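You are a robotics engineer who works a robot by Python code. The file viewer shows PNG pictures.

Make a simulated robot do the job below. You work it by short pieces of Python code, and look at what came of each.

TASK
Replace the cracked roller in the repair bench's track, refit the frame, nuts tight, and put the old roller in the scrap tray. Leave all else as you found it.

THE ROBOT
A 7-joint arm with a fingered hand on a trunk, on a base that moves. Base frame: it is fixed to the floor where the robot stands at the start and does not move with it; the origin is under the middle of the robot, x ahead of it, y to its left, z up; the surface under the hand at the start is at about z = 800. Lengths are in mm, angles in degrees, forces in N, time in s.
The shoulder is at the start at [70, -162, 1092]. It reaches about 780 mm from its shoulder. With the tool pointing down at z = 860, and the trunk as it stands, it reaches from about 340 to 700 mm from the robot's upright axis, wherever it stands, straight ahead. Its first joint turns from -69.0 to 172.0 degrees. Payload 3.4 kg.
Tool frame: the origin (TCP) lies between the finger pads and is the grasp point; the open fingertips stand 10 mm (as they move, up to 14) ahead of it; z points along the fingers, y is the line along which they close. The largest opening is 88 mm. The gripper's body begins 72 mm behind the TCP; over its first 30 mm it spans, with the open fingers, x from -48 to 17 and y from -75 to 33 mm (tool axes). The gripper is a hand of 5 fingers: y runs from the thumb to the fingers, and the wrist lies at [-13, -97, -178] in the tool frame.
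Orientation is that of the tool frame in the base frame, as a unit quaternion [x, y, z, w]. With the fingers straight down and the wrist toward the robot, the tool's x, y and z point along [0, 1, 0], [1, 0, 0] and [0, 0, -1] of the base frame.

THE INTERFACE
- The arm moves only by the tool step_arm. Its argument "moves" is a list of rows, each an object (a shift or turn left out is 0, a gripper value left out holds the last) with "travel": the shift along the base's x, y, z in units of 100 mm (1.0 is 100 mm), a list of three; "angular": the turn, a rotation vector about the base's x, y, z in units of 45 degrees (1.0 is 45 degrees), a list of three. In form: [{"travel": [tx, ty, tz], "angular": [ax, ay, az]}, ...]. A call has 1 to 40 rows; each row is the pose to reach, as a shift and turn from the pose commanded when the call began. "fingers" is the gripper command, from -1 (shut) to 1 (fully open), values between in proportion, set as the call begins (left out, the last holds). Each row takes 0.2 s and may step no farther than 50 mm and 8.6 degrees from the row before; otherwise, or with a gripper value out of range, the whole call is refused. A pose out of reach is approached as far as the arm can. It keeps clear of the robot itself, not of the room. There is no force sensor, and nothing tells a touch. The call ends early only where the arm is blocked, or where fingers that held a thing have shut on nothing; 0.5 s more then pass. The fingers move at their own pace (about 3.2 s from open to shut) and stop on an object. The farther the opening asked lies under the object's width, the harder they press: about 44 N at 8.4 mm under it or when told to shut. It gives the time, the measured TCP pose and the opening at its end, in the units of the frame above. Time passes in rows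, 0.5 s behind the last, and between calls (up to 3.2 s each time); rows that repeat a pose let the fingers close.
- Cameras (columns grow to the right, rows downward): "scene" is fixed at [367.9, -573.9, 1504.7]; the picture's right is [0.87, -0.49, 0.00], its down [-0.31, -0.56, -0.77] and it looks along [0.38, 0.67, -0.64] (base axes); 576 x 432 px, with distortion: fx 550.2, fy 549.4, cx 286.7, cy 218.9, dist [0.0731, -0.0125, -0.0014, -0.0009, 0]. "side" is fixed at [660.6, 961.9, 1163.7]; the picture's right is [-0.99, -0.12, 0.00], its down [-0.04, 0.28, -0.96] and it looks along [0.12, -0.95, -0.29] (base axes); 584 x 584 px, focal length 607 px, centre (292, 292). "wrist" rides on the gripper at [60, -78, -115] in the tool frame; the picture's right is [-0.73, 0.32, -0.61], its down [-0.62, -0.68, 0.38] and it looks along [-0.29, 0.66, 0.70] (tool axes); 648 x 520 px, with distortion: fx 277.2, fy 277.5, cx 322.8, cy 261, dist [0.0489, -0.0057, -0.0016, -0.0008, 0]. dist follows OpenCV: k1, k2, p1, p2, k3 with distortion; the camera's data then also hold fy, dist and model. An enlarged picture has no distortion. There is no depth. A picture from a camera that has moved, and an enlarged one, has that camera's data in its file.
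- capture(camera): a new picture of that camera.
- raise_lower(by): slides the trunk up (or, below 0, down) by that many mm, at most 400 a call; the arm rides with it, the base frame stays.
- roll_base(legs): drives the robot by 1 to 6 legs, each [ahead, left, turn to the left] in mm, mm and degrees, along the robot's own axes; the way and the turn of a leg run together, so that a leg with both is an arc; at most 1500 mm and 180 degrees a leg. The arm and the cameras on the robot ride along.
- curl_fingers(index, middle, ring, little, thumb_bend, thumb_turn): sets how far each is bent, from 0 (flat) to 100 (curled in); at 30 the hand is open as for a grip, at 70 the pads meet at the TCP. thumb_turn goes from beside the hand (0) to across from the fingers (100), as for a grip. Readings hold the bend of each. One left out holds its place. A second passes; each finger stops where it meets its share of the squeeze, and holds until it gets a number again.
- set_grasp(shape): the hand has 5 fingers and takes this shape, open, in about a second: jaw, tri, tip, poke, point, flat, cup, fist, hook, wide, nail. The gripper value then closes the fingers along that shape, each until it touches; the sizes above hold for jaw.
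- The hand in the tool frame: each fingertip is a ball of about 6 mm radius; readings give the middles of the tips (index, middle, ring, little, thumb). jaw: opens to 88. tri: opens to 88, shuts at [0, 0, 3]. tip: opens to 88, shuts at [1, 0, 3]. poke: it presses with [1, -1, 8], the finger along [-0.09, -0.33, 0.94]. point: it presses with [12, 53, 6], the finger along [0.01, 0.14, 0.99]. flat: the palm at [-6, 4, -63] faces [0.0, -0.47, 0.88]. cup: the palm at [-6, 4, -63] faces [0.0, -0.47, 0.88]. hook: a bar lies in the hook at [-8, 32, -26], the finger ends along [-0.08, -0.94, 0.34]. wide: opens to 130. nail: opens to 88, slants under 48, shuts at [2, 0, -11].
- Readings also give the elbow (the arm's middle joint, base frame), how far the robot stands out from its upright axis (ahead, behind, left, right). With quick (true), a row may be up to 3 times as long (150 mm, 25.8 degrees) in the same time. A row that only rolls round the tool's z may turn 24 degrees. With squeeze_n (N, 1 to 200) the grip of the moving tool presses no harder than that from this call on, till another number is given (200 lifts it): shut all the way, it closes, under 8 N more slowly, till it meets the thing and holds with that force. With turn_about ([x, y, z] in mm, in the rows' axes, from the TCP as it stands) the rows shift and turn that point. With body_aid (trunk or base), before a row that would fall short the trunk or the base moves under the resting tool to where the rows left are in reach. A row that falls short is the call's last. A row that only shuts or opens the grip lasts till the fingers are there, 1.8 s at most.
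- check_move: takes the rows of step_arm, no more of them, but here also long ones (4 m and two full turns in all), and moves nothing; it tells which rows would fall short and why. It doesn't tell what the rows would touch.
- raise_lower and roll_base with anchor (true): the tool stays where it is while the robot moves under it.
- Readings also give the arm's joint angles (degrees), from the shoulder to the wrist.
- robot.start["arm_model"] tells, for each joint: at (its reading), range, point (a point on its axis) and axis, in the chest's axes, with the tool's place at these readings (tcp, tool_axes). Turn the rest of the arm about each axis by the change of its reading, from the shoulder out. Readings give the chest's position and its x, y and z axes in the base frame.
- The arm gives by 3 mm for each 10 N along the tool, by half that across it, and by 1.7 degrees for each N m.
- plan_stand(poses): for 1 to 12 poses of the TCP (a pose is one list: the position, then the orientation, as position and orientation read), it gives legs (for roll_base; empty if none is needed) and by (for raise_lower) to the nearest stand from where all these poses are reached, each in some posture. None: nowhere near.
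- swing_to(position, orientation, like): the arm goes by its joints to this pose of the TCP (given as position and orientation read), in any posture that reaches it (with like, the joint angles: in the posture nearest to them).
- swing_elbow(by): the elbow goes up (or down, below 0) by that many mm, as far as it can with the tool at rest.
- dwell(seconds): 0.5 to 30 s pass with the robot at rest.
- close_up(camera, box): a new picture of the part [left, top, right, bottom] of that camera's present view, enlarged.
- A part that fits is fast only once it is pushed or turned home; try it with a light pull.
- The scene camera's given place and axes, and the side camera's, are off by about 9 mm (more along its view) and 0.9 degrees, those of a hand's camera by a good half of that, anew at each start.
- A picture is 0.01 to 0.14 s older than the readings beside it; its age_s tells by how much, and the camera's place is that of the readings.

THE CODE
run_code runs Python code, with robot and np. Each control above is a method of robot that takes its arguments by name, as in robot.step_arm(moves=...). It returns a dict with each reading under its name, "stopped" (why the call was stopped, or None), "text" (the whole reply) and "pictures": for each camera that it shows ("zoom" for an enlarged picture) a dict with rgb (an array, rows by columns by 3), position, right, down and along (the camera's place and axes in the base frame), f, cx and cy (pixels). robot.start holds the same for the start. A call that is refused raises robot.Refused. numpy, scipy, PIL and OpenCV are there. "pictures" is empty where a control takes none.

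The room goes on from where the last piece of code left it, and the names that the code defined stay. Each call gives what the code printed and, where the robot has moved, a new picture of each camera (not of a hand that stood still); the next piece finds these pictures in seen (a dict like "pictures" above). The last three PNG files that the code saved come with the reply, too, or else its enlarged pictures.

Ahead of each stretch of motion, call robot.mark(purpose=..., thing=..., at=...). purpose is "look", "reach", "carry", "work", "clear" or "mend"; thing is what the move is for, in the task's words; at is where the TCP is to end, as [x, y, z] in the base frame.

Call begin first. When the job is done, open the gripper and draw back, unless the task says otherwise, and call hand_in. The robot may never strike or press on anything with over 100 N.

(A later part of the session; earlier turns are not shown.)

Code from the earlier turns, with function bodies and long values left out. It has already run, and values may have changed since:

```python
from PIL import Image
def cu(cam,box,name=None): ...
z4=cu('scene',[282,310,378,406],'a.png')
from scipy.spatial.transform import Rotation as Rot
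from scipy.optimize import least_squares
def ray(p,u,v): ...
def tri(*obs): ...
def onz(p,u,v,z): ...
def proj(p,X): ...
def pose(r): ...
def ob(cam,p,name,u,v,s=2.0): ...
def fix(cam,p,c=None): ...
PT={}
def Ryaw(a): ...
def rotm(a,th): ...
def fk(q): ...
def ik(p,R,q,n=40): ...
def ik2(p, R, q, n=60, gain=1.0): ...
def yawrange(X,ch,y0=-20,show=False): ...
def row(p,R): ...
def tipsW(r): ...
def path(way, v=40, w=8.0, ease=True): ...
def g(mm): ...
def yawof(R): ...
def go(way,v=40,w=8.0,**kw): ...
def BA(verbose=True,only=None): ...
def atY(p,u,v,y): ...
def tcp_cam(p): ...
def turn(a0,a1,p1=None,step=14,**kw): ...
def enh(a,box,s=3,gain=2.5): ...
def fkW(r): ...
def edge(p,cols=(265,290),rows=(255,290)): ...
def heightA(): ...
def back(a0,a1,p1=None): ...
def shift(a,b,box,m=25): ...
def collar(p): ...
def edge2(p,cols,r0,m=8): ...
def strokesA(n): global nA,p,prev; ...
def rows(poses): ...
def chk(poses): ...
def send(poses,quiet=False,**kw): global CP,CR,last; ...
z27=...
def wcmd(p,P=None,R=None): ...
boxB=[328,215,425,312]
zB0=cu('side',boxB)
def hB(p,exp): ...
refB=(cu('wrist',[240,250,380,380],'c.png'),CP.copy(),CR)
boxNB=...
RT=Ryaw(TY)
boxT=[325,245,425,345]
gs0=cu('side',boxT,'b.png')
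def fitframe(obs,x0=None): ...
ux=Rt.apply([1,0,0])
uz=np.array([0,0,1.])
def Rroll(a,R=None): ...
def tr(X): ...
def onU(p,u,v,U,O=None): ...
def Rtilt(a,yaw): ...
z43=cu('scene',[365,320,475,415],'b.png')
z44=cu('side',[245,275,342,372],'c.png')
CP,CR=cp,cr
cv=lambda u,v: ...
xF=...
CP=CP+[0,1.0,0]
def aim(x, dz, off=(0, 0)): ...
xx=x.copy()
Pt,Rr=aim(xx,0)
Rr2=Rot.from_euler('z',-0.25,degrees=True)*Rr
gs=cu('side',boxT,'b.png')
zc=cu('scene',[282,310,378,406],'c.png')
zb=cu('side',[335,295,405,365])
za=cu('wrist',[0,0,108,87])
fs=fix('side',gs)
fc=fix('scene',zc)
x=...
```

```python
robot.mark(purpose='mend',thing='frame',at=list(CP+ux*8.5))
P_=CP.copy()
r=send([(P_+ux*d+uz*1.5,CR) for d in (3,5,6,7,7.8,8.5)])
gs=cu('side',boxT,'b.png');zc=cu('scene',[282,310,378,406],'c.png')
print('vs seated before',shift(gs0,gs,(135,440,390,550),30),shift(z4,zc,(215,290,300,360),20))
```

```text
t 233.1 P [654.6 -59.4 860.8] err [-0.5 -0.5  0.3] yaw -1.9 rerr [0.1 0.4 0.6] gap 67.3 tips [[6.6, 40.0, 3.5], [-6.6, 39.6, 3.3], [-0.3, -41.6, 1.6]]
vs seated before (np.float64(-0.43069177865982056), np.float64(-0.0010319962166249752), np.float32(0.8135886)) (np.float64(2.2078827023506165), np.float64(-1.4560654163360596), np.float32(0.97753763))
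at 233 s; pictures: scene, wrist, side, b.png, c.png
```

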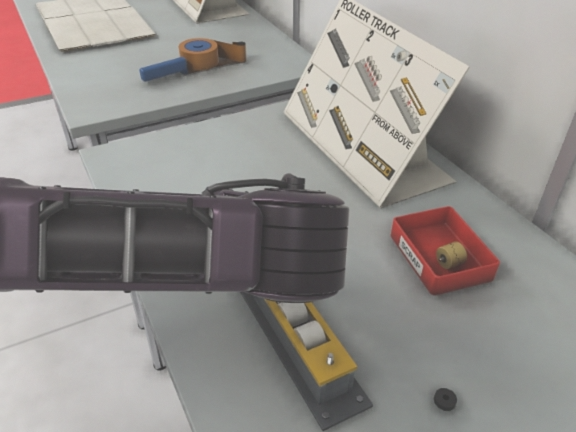

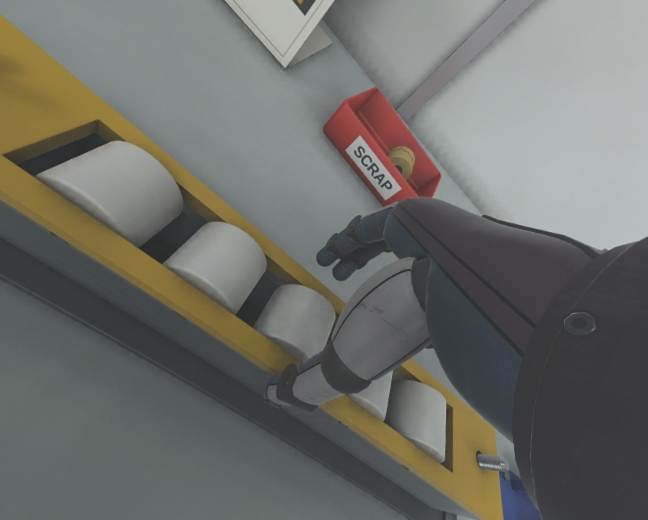

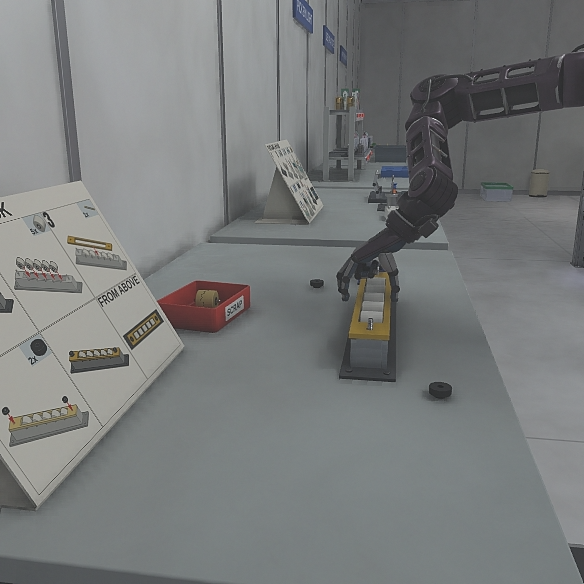

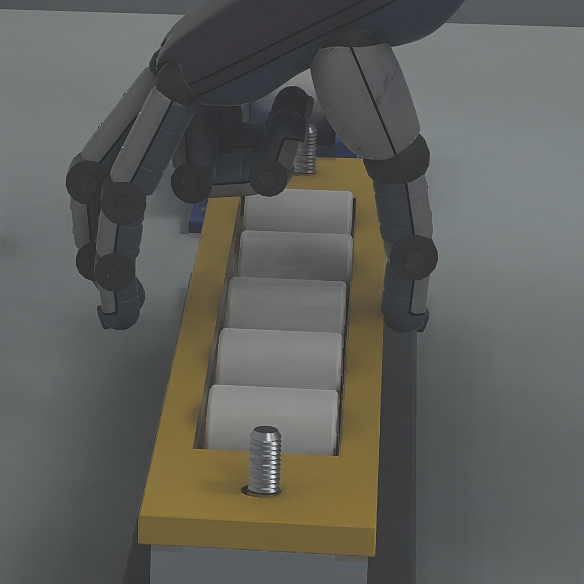

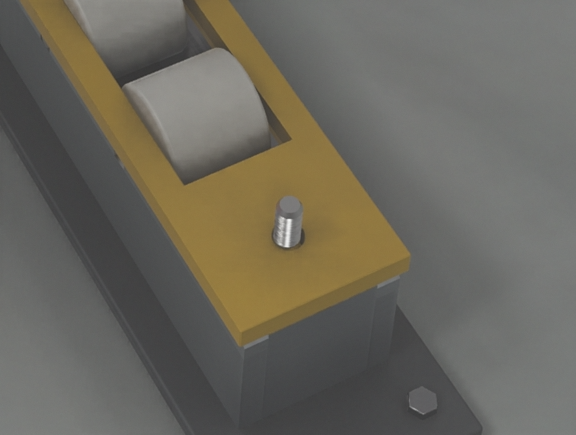

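```python
CP=CP+[0,-0.6,0];CR=Rot.from_euler('z',0.3,degrees=True)*CR
NB=np.array([768.3,-317.0,812.6])
robot.mark(purpose='reach',thing='right nut of the frame',at=list(NB))
r=send([(CP+[-3,0,3],CR),(CP+[-5,0,14],CR),(CP+[-4,-3,30],RT)],quiet=True)
r=go([(CP+[40,-30,15],RT),(NB+[0,40,70],Ryaw(0)),(NB+[0,0,30],Ryaw(0)),(NB+[0,0,16],Ryaw(0))],v=32,fingers=g(44))
zz=cu('wrist',[240,250,380,380],'a.png');zs=cu('side',boxNB,'b.png');zt=cu('side',boxT,'c.png')
```

```text
t 236.8 P [ 767.9 -316.8  826.2] err [-0.4  0.2 -2.4] yaw -0.3 rerr [-0.2  0.3 -0.3] gap 43.6 tips [[6.3, 28.1, 2.5], [-7.6, 27.6, 3.0], [-0.1, -28.4, 2.2]]
at 237 s; pictures: scene, wrist, side, a.png, b.png, c.png
```

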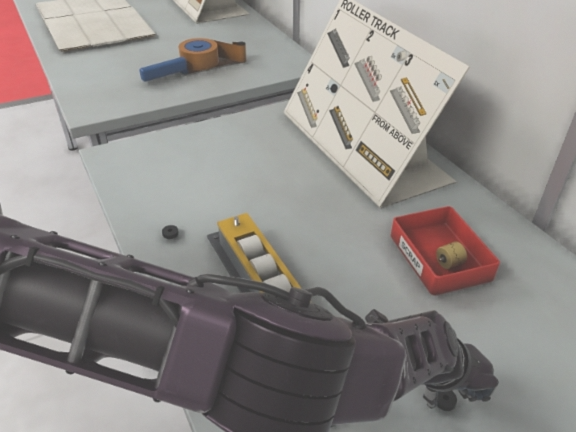

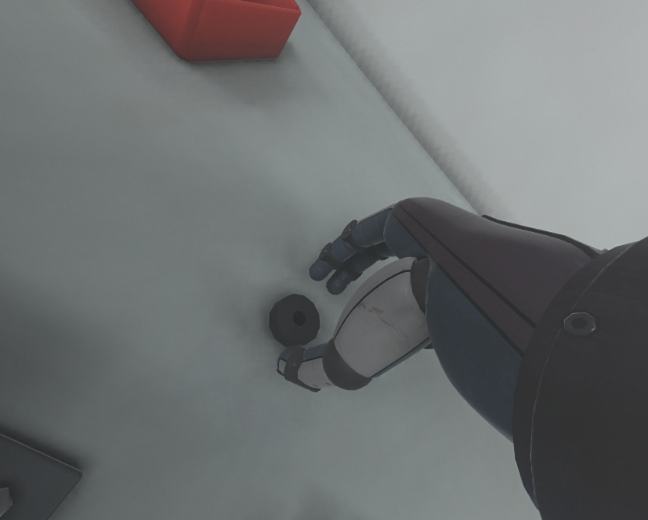

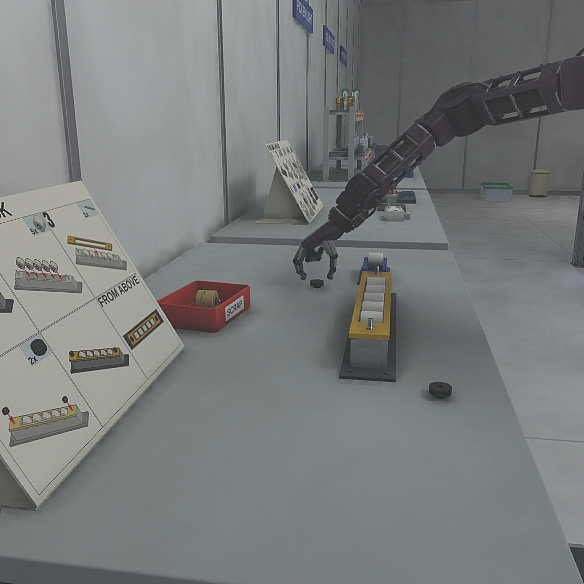

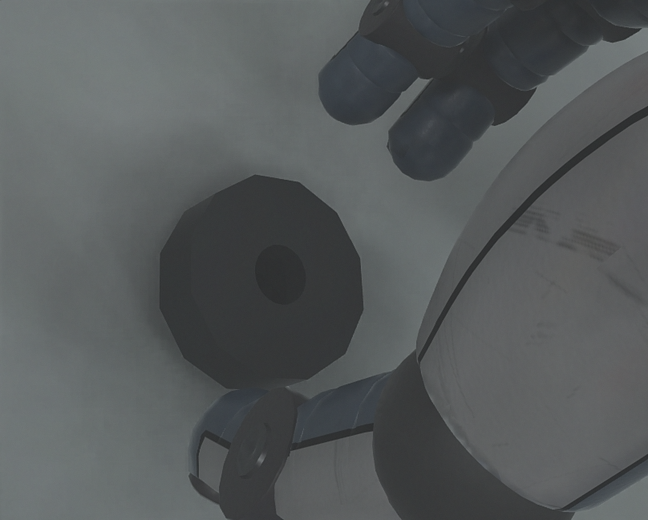

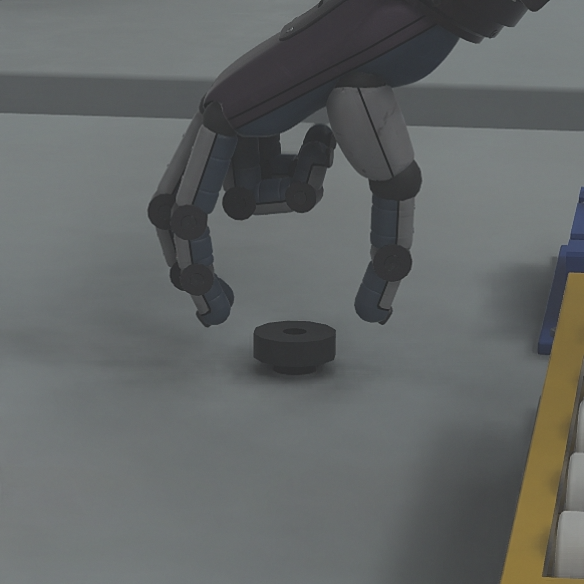

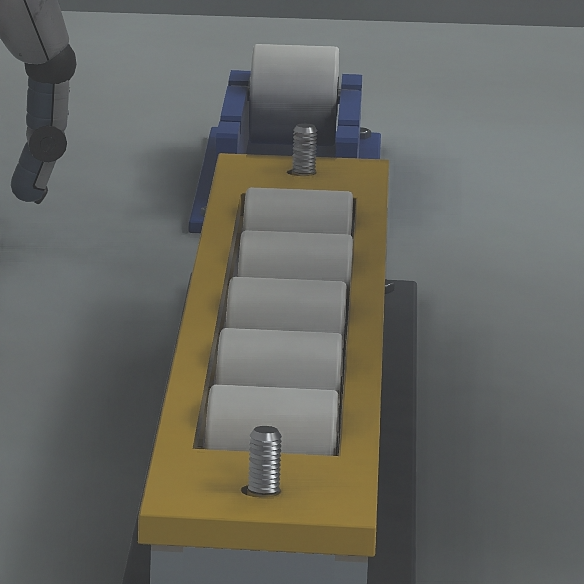

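```python
fs=fix('side',zs)
dz=np.mean([atY(fs,213,305,-310.7)[2]+2.5,atY(fs,373,304,-317)[2]+2.5])-CP[2];print('hand dz',dz,atY(fs,295,330,-317.1))
def intool(p,u,v,zt):
    f_=wcmd(p,np.zeros(3),Rot.identity());return onz(f_,u,v,zt)
now=intool(zz,280,273,CP[2]+dz-814.1);ref=intool(zz,357,253,-2.0);print(now,ref)
d=CR.apply(now-ref);print(d)
NBg=CP+d
r=send([(NBg+[0,0,h],Ryaw(0)) for h in (9,4,1,0)],fingers=g(40))
za=cu('wrist',[240,250,380,380])
r=send([(CP,CR)],fingers=-1,squeeze_n=12)
zb=cu('wrist',[240,250,380,380]);zs=cu('side',boxNB,'b.png')
Image.fromarray(np.hstack([enh(z['rgb'],(160,40,500,460),1,2) for z in (za,zb,refB[0])])).save('c.png')
```

```text
hand dz -1.6999999999999318 [ 767.6 -317.1  814. ]
[ 1.3  0.3 12.8] [-1.5  1.2 -2. ]
[ -0.9   2.8 -14.8]
t 237.8 P [ 767.2 -315.3  813.9] err [-0.2 -1.1  0.1] yaw -0.3 rerr [-0.2  0.3 -0.3] gap 40.7 tips [[7.6, 26.2, 2.9], [-7.6, 25.5, 3.5], [0.3, -26.3, 2.4]]
t 239.6 P [ 767.3 -315.3  814.2] err [-0.1 -1.1  0.4] yaw -0.3 rerr [-0.2  0.3 -0.3] gap 23.7 tips [[6.9, 16.4, 2.7], [-7.0, 17.4, 3.1], [1.2, -18.0, 2.2]]
at 240 s; pictures: scene, wrist, side, b.png, c.png
```

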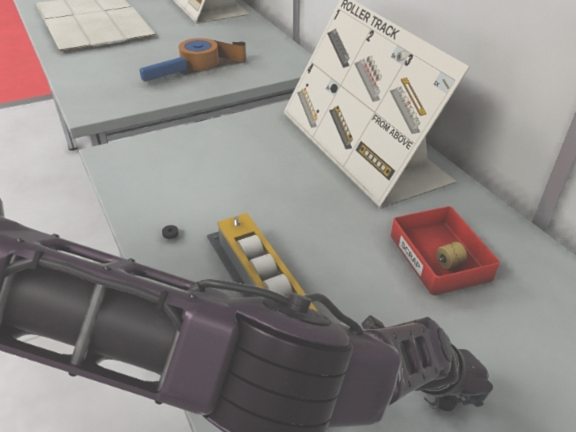

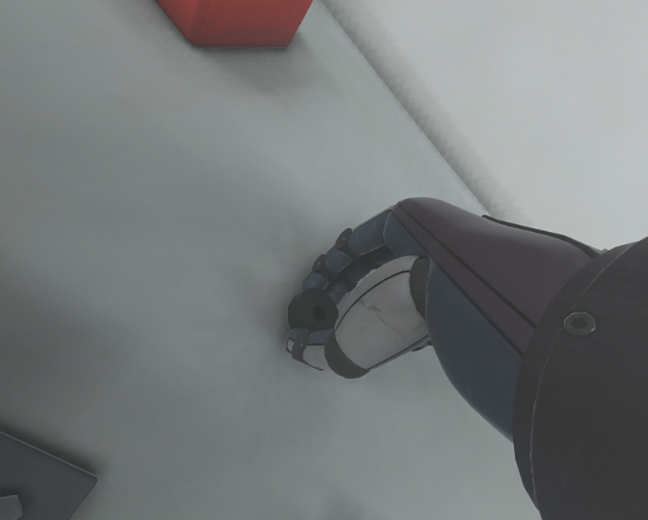

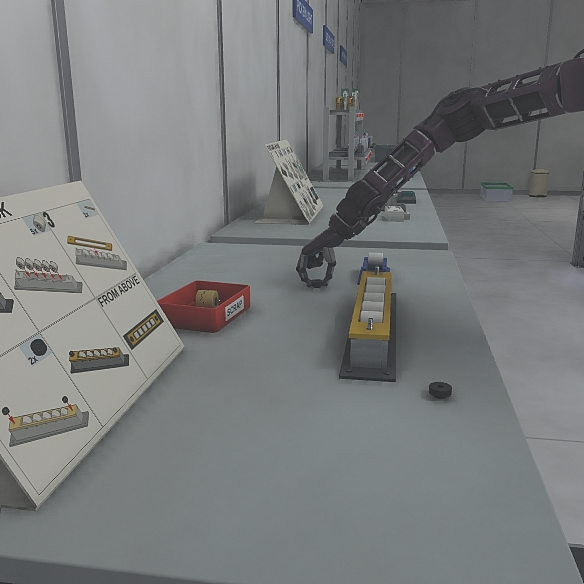

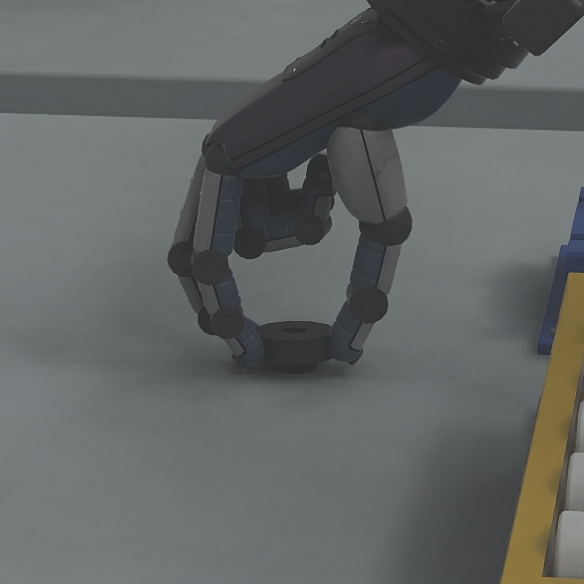

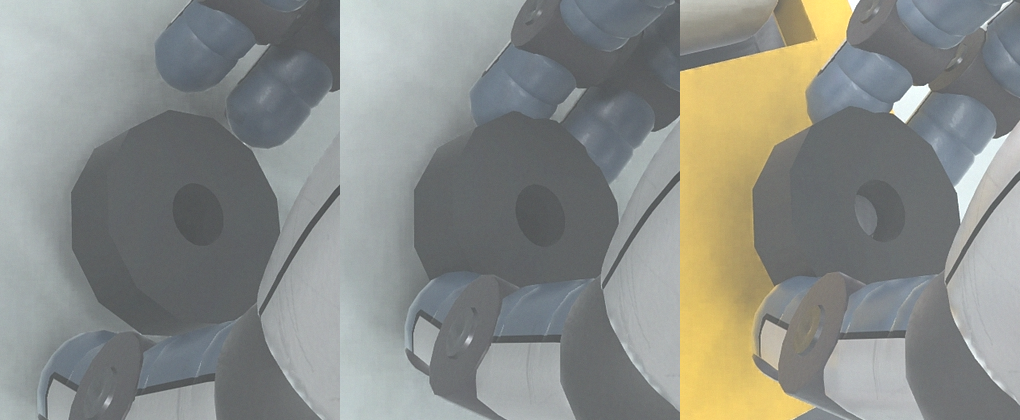

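```python
robot.mark(purpose='carry',thing='right nut of the frame',at=[640.4,-218.2,876])
Bh=np.array([640.4,-218.0,891.5]);R35=Ryaw(35)
ps=path([(CP+[0,0,25],CR),(CP+[-20,15,85],Ryaw(10)),(Bh+[25,-20,16],Ryaw(30)),(Bh+[3,-2,9],R35)],v=30)+[(Bh+[0,0,4],R35),(Bh,R35)]
r=send(ps);print(r['joint angles'])
zw=cu('wrist',[215,240,385,440],'a.png');zs=cu('side',boxB);Image.fromarray(enh(zs['rgb'],(220,220,380,380),4,2)).save('b.png')
```

```text
t 242.3 P [ 641.9 -219.3  893. ] err [ 1.5 -1.3  1.5] yaw 35.2 rerr [-0.1  0.1  0.2] gap 23.0 tips [[6.7, 15.1, 2.7], [-8.0, 16.8, 3.4], [0.0, -16.6, 2.1]]
[92.7, 65.1, -125.7, 112.2, -124.6, 24.7, -148.2]
at 242 s; pictures: scene, wrist, side, a.png, b.png
```

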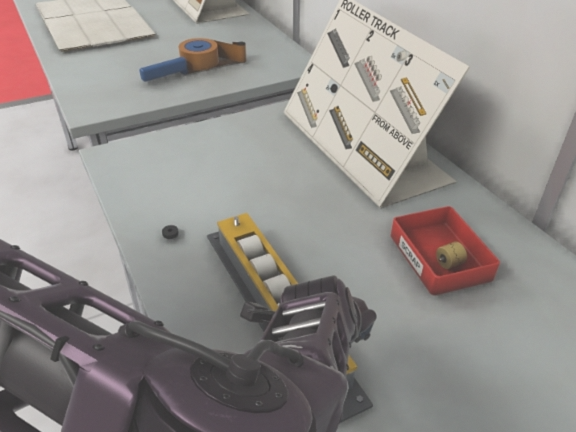

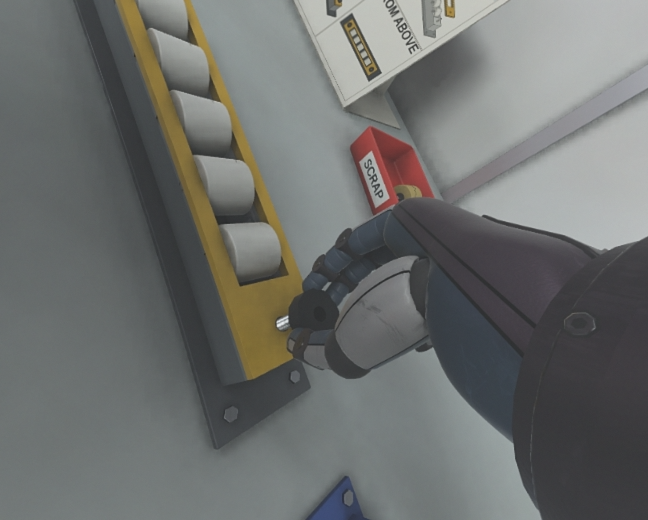

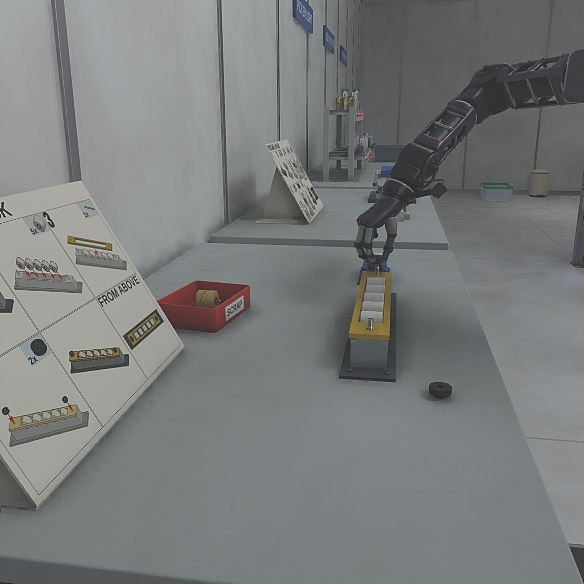

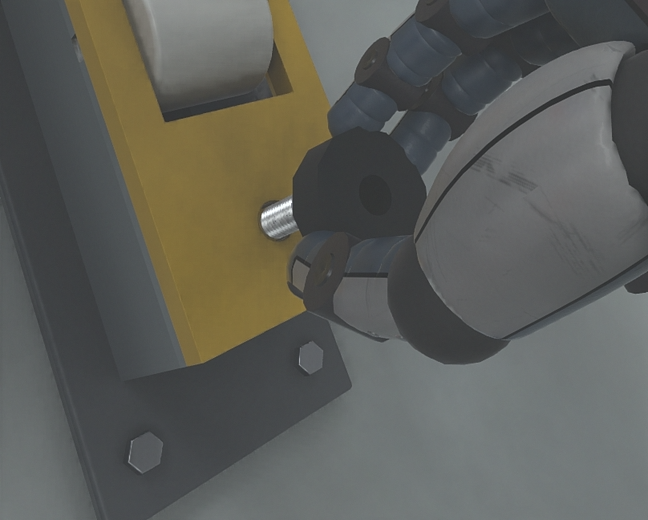

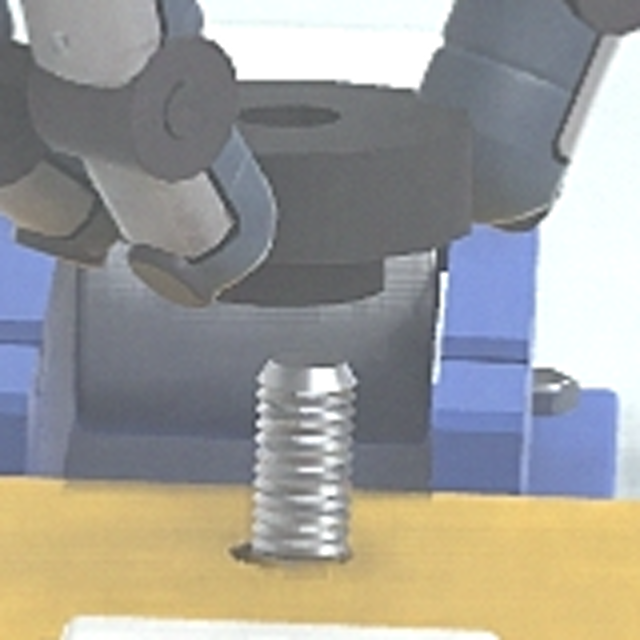

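```python
def wlocal(p,feats):
    f0=wcmd(p)
    def res(t):
        q=dict(f0);q['position']=f0['position']+t
        return np.r_[np.concatenate([proj(q,X)-[u,v] for X,u,v in feats]),t/2]
    s=least_squares(res,np.zeros(3));q=dict(f0);q['position']=f0['position']+s.x
    print('cam shift',s.x.round(1),'res',s.fun[:-3].round(1));return q
q=wlocal(zw,[(PT['bB-'],146,452),(PT['bB+'],311,357),(np.r_[PT['sB'][:2],857.7],277,221),(PT['wB-']+[1,0,0],164,123),(PT['wB+']+[1,0,0],293,93),(PT['cB-']+[1,0,0],201,363)])
X,e=tri((q,375,195),(fix('side',zs),292,249));print(X,e,X-PT['sB'])
Image.fromarray(enh(zw['rgb'],(240,110,440,270),4,2.5)).save('a.png')
```

```text
cam shift [ 0.7 -2.1 -0.4] res [ 0.   0.6 -1.  -0.  -3.8  1.4  1.3 -1.6  0.  -0.4  2.8  0.2]
[ 643.1 -221.6  893.6] [0.0, 0.0] [ 2.29995968 -3.71875607 19.57673858]
at 242 s; pictures: a.png
```

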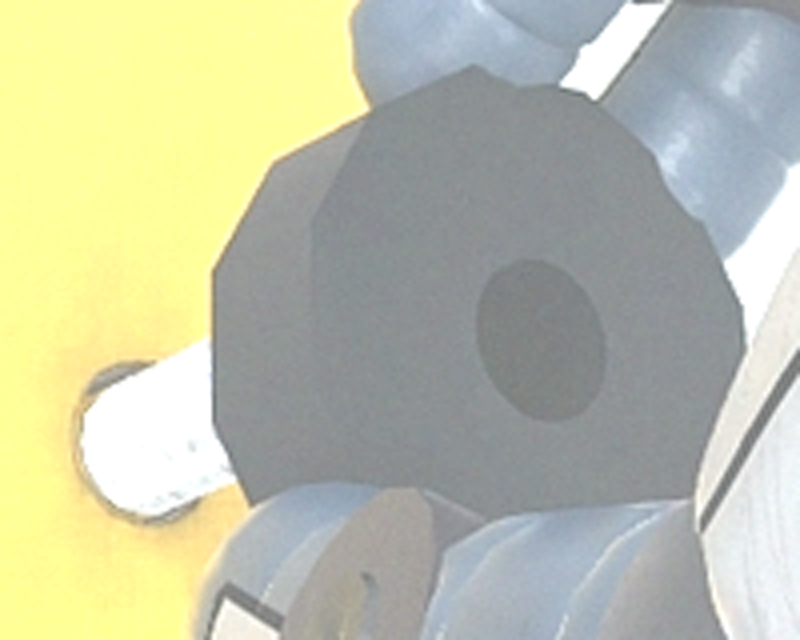

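```python
cp,cr=CP,CR;CP,CR=refB[1],refB[2]
q0_=wlocal(refB[0],[(PT['wB-'],97,125),(PT['wB+'],298,79),(PT['cB-'],166,514),(PT['bB+'],321,502)]);CP,CR=cp,cr
bias=onz(q0_,360,251,878.8)-PT['sB'];print('bias',bias)
off=(X-PT['sB']-bias)[:2];print('offset',off)
d=np.array([-1.9,-0.5*(off[1]-3.0),0]);print(d)
r=send([(CP+d*0.7+[0,0,-1.5],CR),(CP+d+[0,0,-3.5],CR)])
zw=cu('wrist',[215,240,385,440],'a.png');zs=cu('side',boxB);Image.fromarray(enh(zs['rgb'],(220,220,380,380),4,2)).save('b.png');Image.fromarray(enh(zw['rgb'],(240,110,440,270),4,2.5)).save('c.png')
```

```text
cam shift [-1.2  0.5 -1.4] res [ 1.3 -2.  -2.2  0.8  1.6  1.  -1.7  0.3]
bias [-0.10004032 -0.41875607  4.77673858]
offset [ 2.4 -3.3]
[-1.9   3.15  0.  ]
t 243.1 P [ 638.8 -215.3  888.3] err [ 0.3 -0.4  0.3] yaw 35.0 rerr [-0.2  0.1 -0. ] gap 23.4 tips [[6.7, 15.1, 2.7], [-8.0, 16.8, 3.4], [0.0, -16.6, 2.1]]
at 243 s; pictures: scene, wrist, side, a.png, b.png, c.png
```

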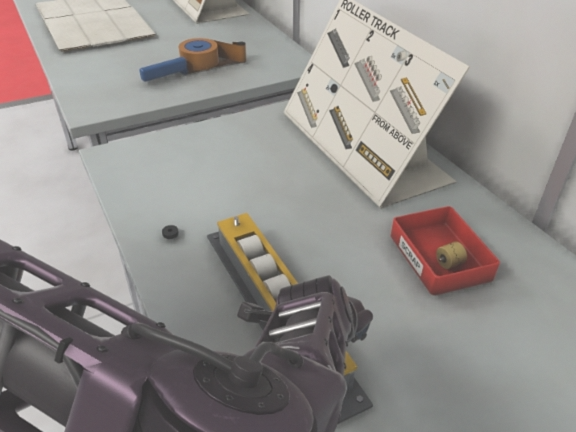

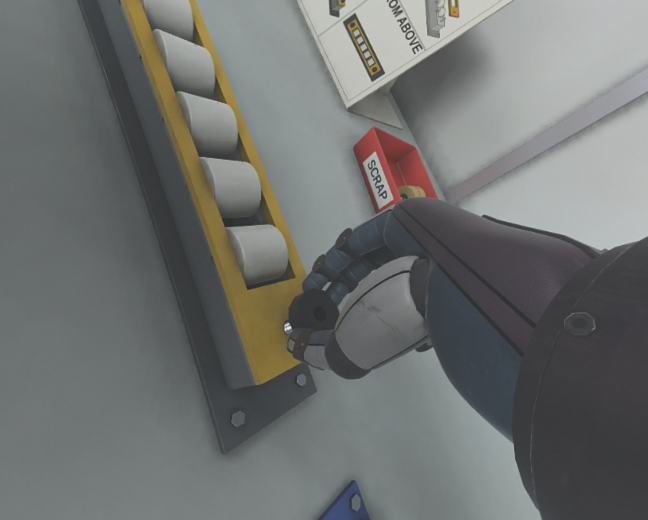

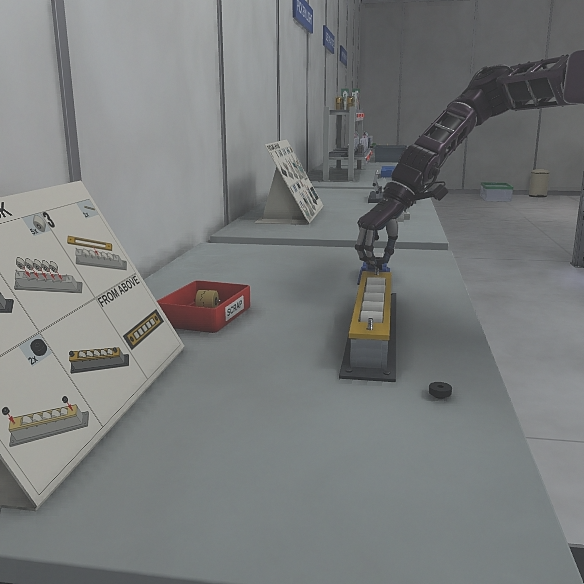

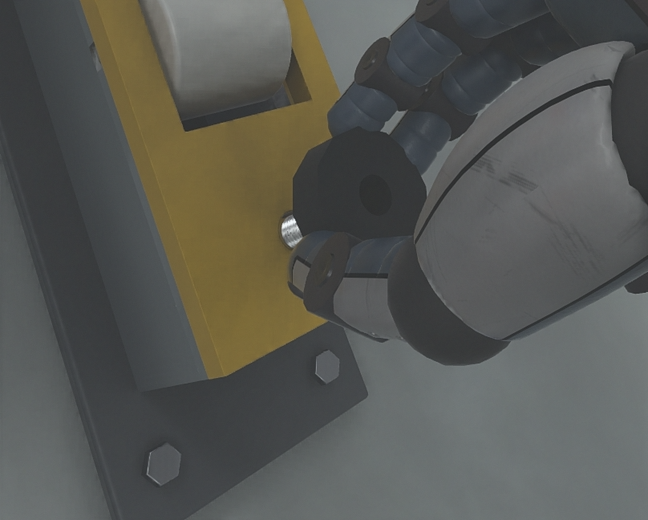

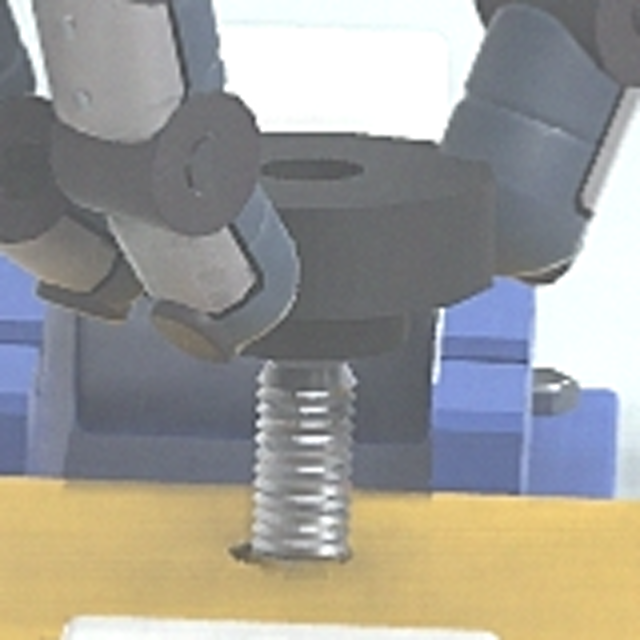

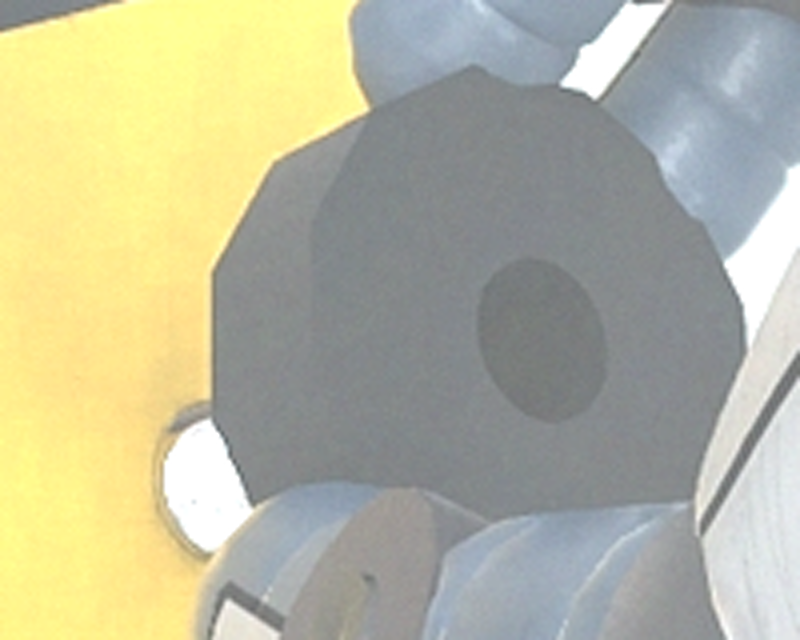

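```python
q=wlocal(zw,[(PT['bB-'],164,464),(PT['bB+'],328,366),(np.r_[PT['sB'][:2],857.7],296,232),(PT['wB-']+[1,0,0],184,132),(PT['wB+']+[1,0,0],312,100),(PT['cB-']+[1,0,0],223,376)])
X,e=tri((q,375.5,195),(fix('side',zs),220+311/4,220+169/4));print(X,e,X-PT['sB']-bias*[1,1,0])
off=(X-PT['sB']-bias)*[1,1,0];down=X[2]-(871.9+5.0);print(down)
assert np.abs(off).max()<1.6
P_=CP-0.7*off
r=send([(P_-[0,0,h],CR) for h in (0.5,2,4,6.5,9,11,down+0.6)])
zw=cu('wrist',[240,250,380,380],'a.png');zs=cu('side',boxB);Image.fromarray(enh(zs['rgb'],(220,220,380,380),4,2)).save('b.png');print(hB(zs,5.5))
```

```text
cam shift [ 0.9 -1.1 -0.6] res [-0.1  0.6 -1.8  0.1 -2.7  0.3  1.  -1.5 -0.6  0.2  3.2  0.5]
[ 641.2 -217.5  890.2] [0.1, 0.1] [ 0.5         0.8        16.17673858]
13.300000000000068
t 244.7 P [ 638.8 -216.2  874.3] err [ 0.6 -0.8  0.2] yaw 35.1 rerr [-0.2  0.1  0.1] gap 23.5 tips [[6.7, 15.1, 2.7], [-8.0, 16.8, 3.4], [0.0, -16.6, 2.1]]
5.124155764609372
at 245 s; pictures: scene, wrist, side, a.png, b.png
```

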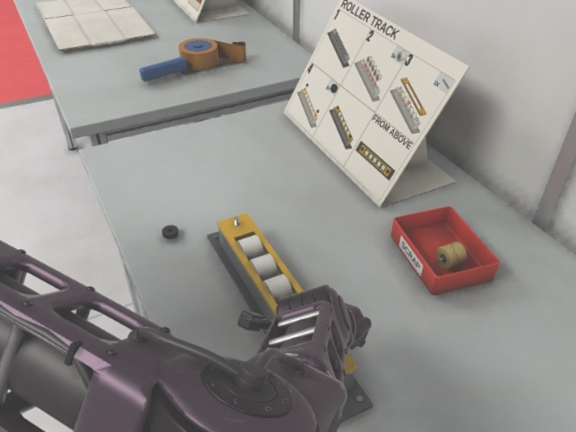

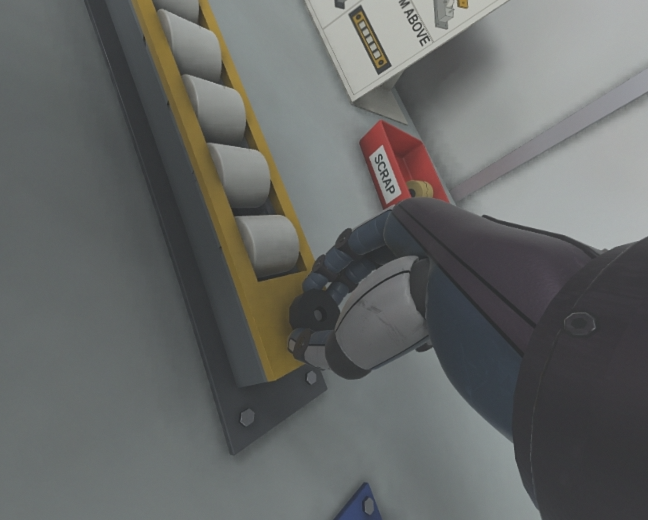

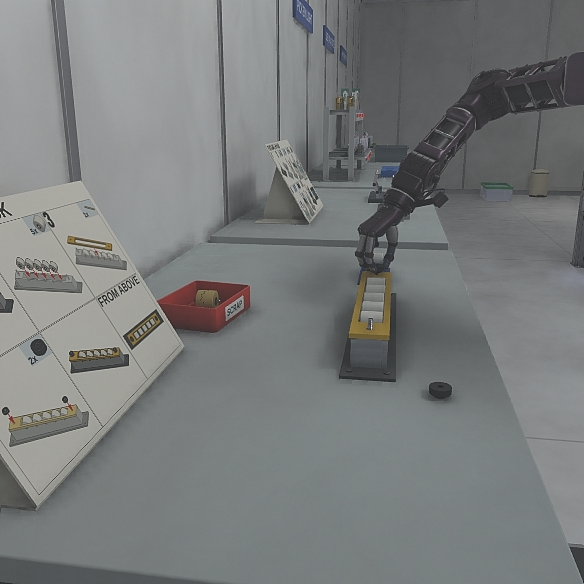

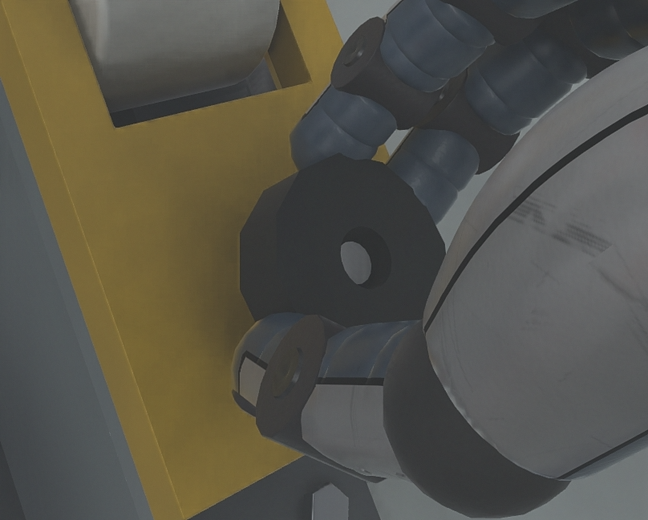

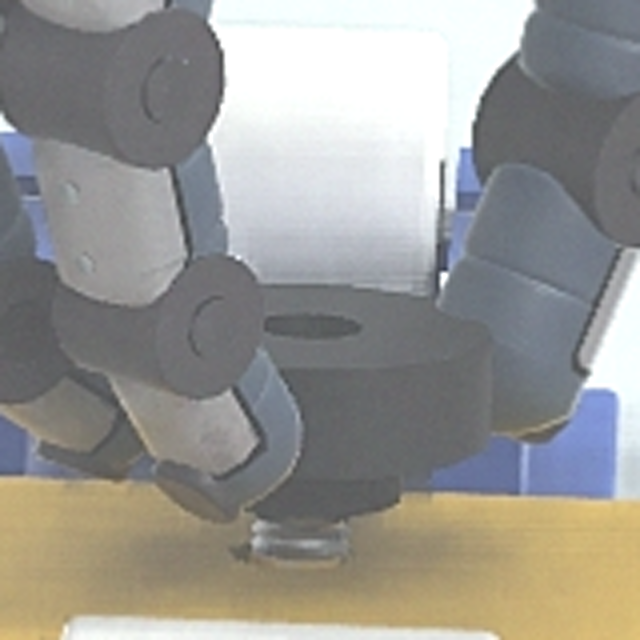

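```python
def orbit(a0,a1,c,dz,keep=0.5,step=16,**kw):
    p0=CP.copy();off=(p0-c)*[1,1,0];c=np.r_[c[:2],p0[2]]
    n=int(np.ceil(abs(a1-a0)/step+1));wt=np.ones(n);wt[0]=wt[-1]=0.5;fs=np.cumsum(wt)/wt.sum()
    return send([(c+Rot.from_euler('z',f*(a1-a0),degrees=True).apply(off)*(1-(1-keep)*f)+[0,0,dz*f],Ryaw(a0+f*(a1-a0))) for f in fs],**kw)
Bc=np.array([639.9,-217.1,CP[2]]);zB5=CP[2];print(CP)
robot.mark(purpose='work',thing='right nut of the frame',at=[640.4,-218,870])
r=orbit(35,-150,Bc,-0.9);print(r['joint angles'])
zw=cu('wrist',[240,250,380,380],'a.png');zs=cu('side',boxB);Image.fromarray(enh(zs['rgb'],(220,220,380,380),4,2)).save('b.png');print(hB(zs,4.6))
```

```text
[ 638.15 -215.41  874.1 ]
t 247.8 P [ 641.6 -219.   872.8] err [ 0.9 -1.  -0.4] yaw -150.3 rerr [ 0.1  0.1 -0.3] gap 23.5 tips [[8.0, 15.3, 3.1], [-6.9, 17.5, 1.7], [1.3, -17.8, 2.7]]
[96.6, 20.3, -143.8, 73.3, -57.2, 81.2, 5.5]
5.98998766320528
at 248 s; pictures: scene, wrist, side, a.png, b.png
```

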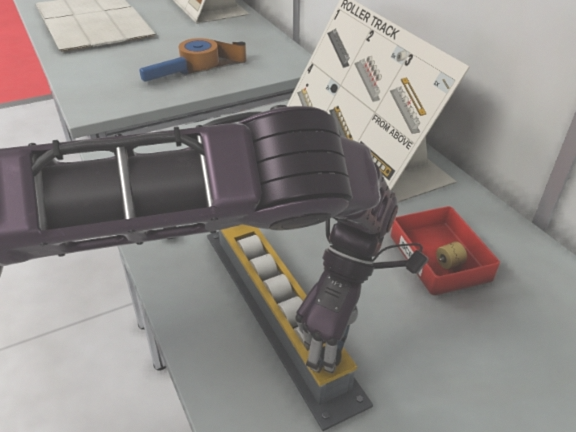

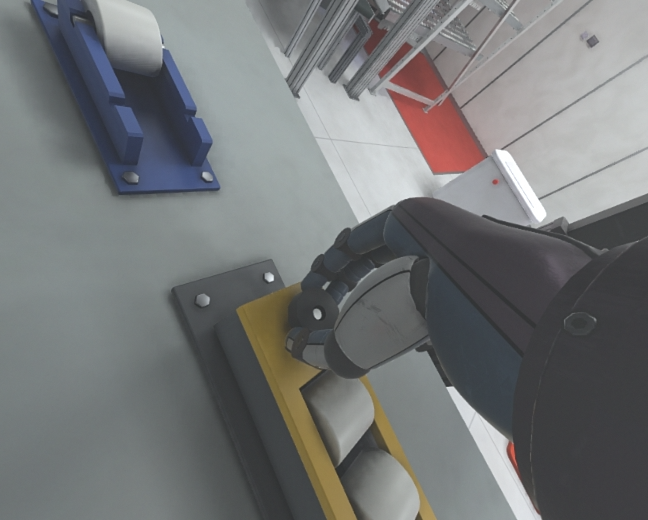

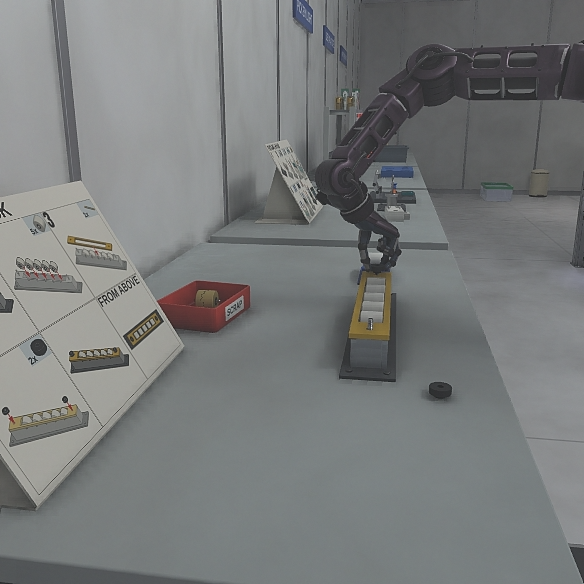

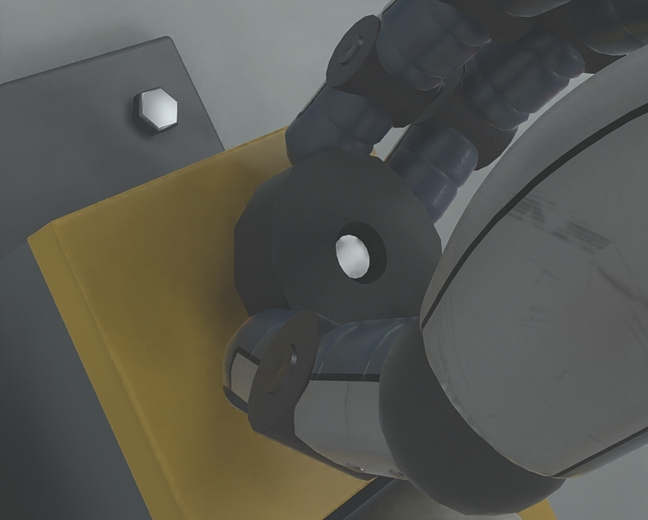

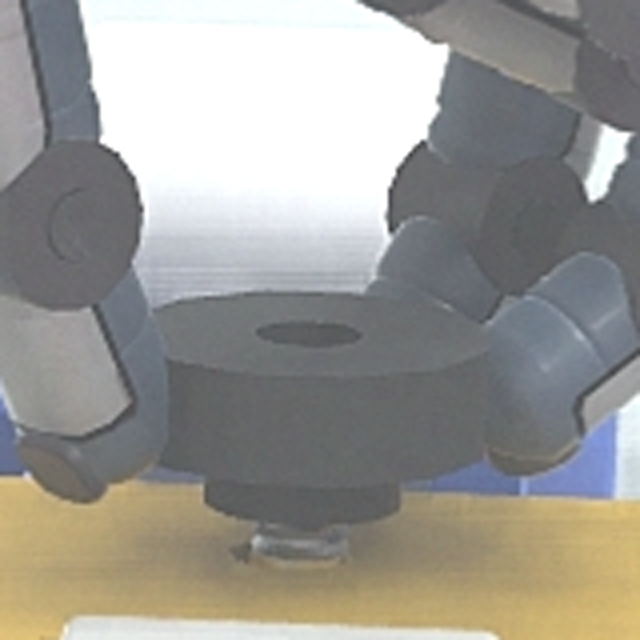

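```python
h=4.4;HB2=[]
Bc=np.array([639.9,-217.3,0])
for k in range(9):
    back(-150,35,p1=Bc+[0,0,zB5+0.6-5.05+h])
    h0=hB(cu('side',boxB),h);HB2.append(h0);print(k,'h',round(h0,2),last['position'],last['joint angles'])
    if h0<0.75 or abs(h0-h)>0.3: break
    send([(CP,CR)],fingers=-1,squeeze_n=12,quiet=True)
    r=turn(35,-150,p1=CP+[0,0,-0.7],step=21,quiet=True);h=h0-0.655
zw=cu('wrist',[240,250,380,380],'a.png');zs=cu('side',boxB);Image.fromarray(enh(zs['rgb'],(220,220,380,380),4,2)).save('b.png')
```

```text
0 h 4.66 [639.2, -218.2, 874.0] [100.1, 58.9, -141.4, 110.4, -143.0, 16.7, -125.2]
1 h 4.0 [641.6, -216.9, 873.1] [99.3, 58.9, -140.3, 110.3, -141.3, 17.3, -127.2]
2 h 3.41 [639.6, -216.8, 872.5] [100.1, 59.1, -141.2, 110.8, -142.8, 17.0, -125.6]
3 h 5.05 [640.7, -216.5, 871.0] [100.1, 58.8, -141.1, 110.8, -142.8, 17.5, -125.4]
at 276 s; pictures: scene, wrist, side, a.png, b.png
```

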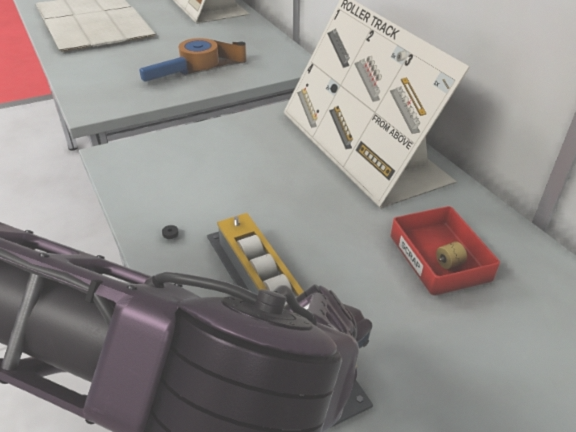

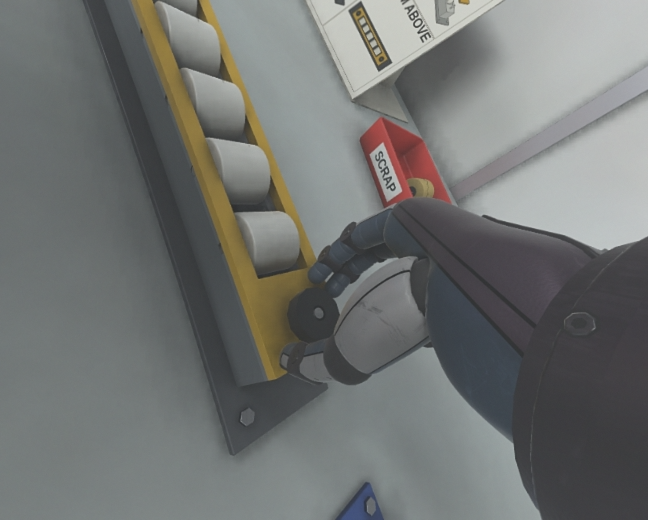

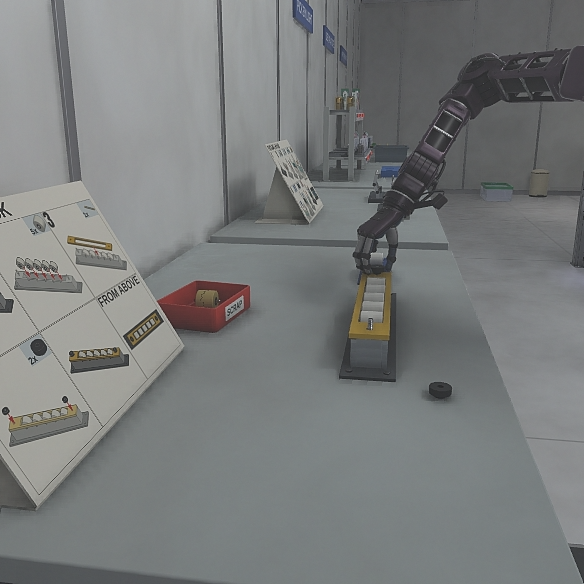

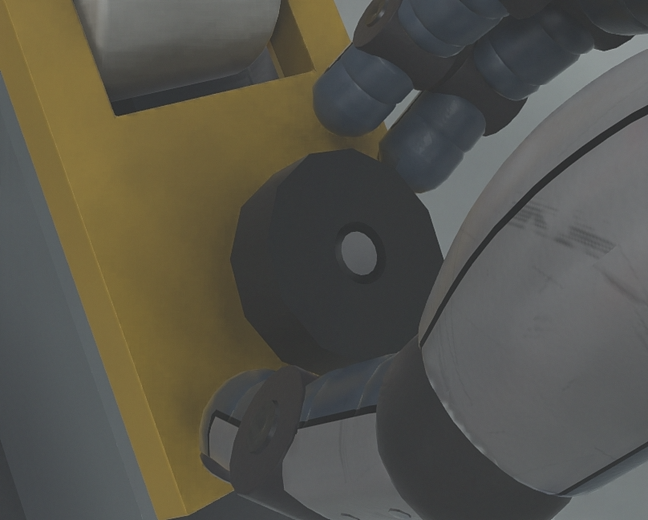

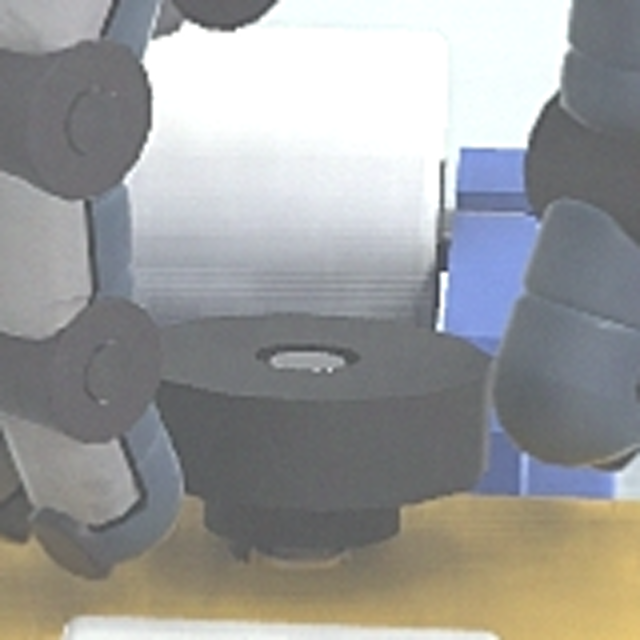

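```python
colsF=(288,312);FB=edge2(zB0,colsF,326,5);print(FB,edge2(z27,colsF,326,5))
def hB(p,exp): return (FB-edge2(p,colsF,FB-exp/0.338,4))*0.338
h0=hB(zs,2.7);print(h0)
for k in range(5):
    if h0<0.8: break
    send([(CP,CR)],fingers=-1,squeeze_n=12,quiet=True)
    r=turn(35,-150,p1=CP+[0,0,-0.7],step=21,quiet=True);h=h0-0.64
    back(-150,35,p1=Bc+[0,0,zB5+0.8-5.05+h])
    h0=hB(cu('side',boxB),h);print(k,'h',round(h0,2),last['position'])
    if abs(h0-h)>0.3: break
zw=cu('wrist',[240,250,380,380],'a.png');zs=cu('side',boxB);Image.fromarray(np.hstack([enh(z['rgb'],(240,280,360,380),4,2) for z in (zB0,zs)])).save('b.png')
```

```text
326.4337899543379 326.42290076335877
2.540357645787578
0 h 1.9 [640.8, -216.3, 871.6]
1 h 1.25 [639.8, -216.1, 870.9]
2 h 0.62 [640.4, -218.6, 869.3]
at 300 s; pictures: scene, wrist, side, a.png, b.png
```

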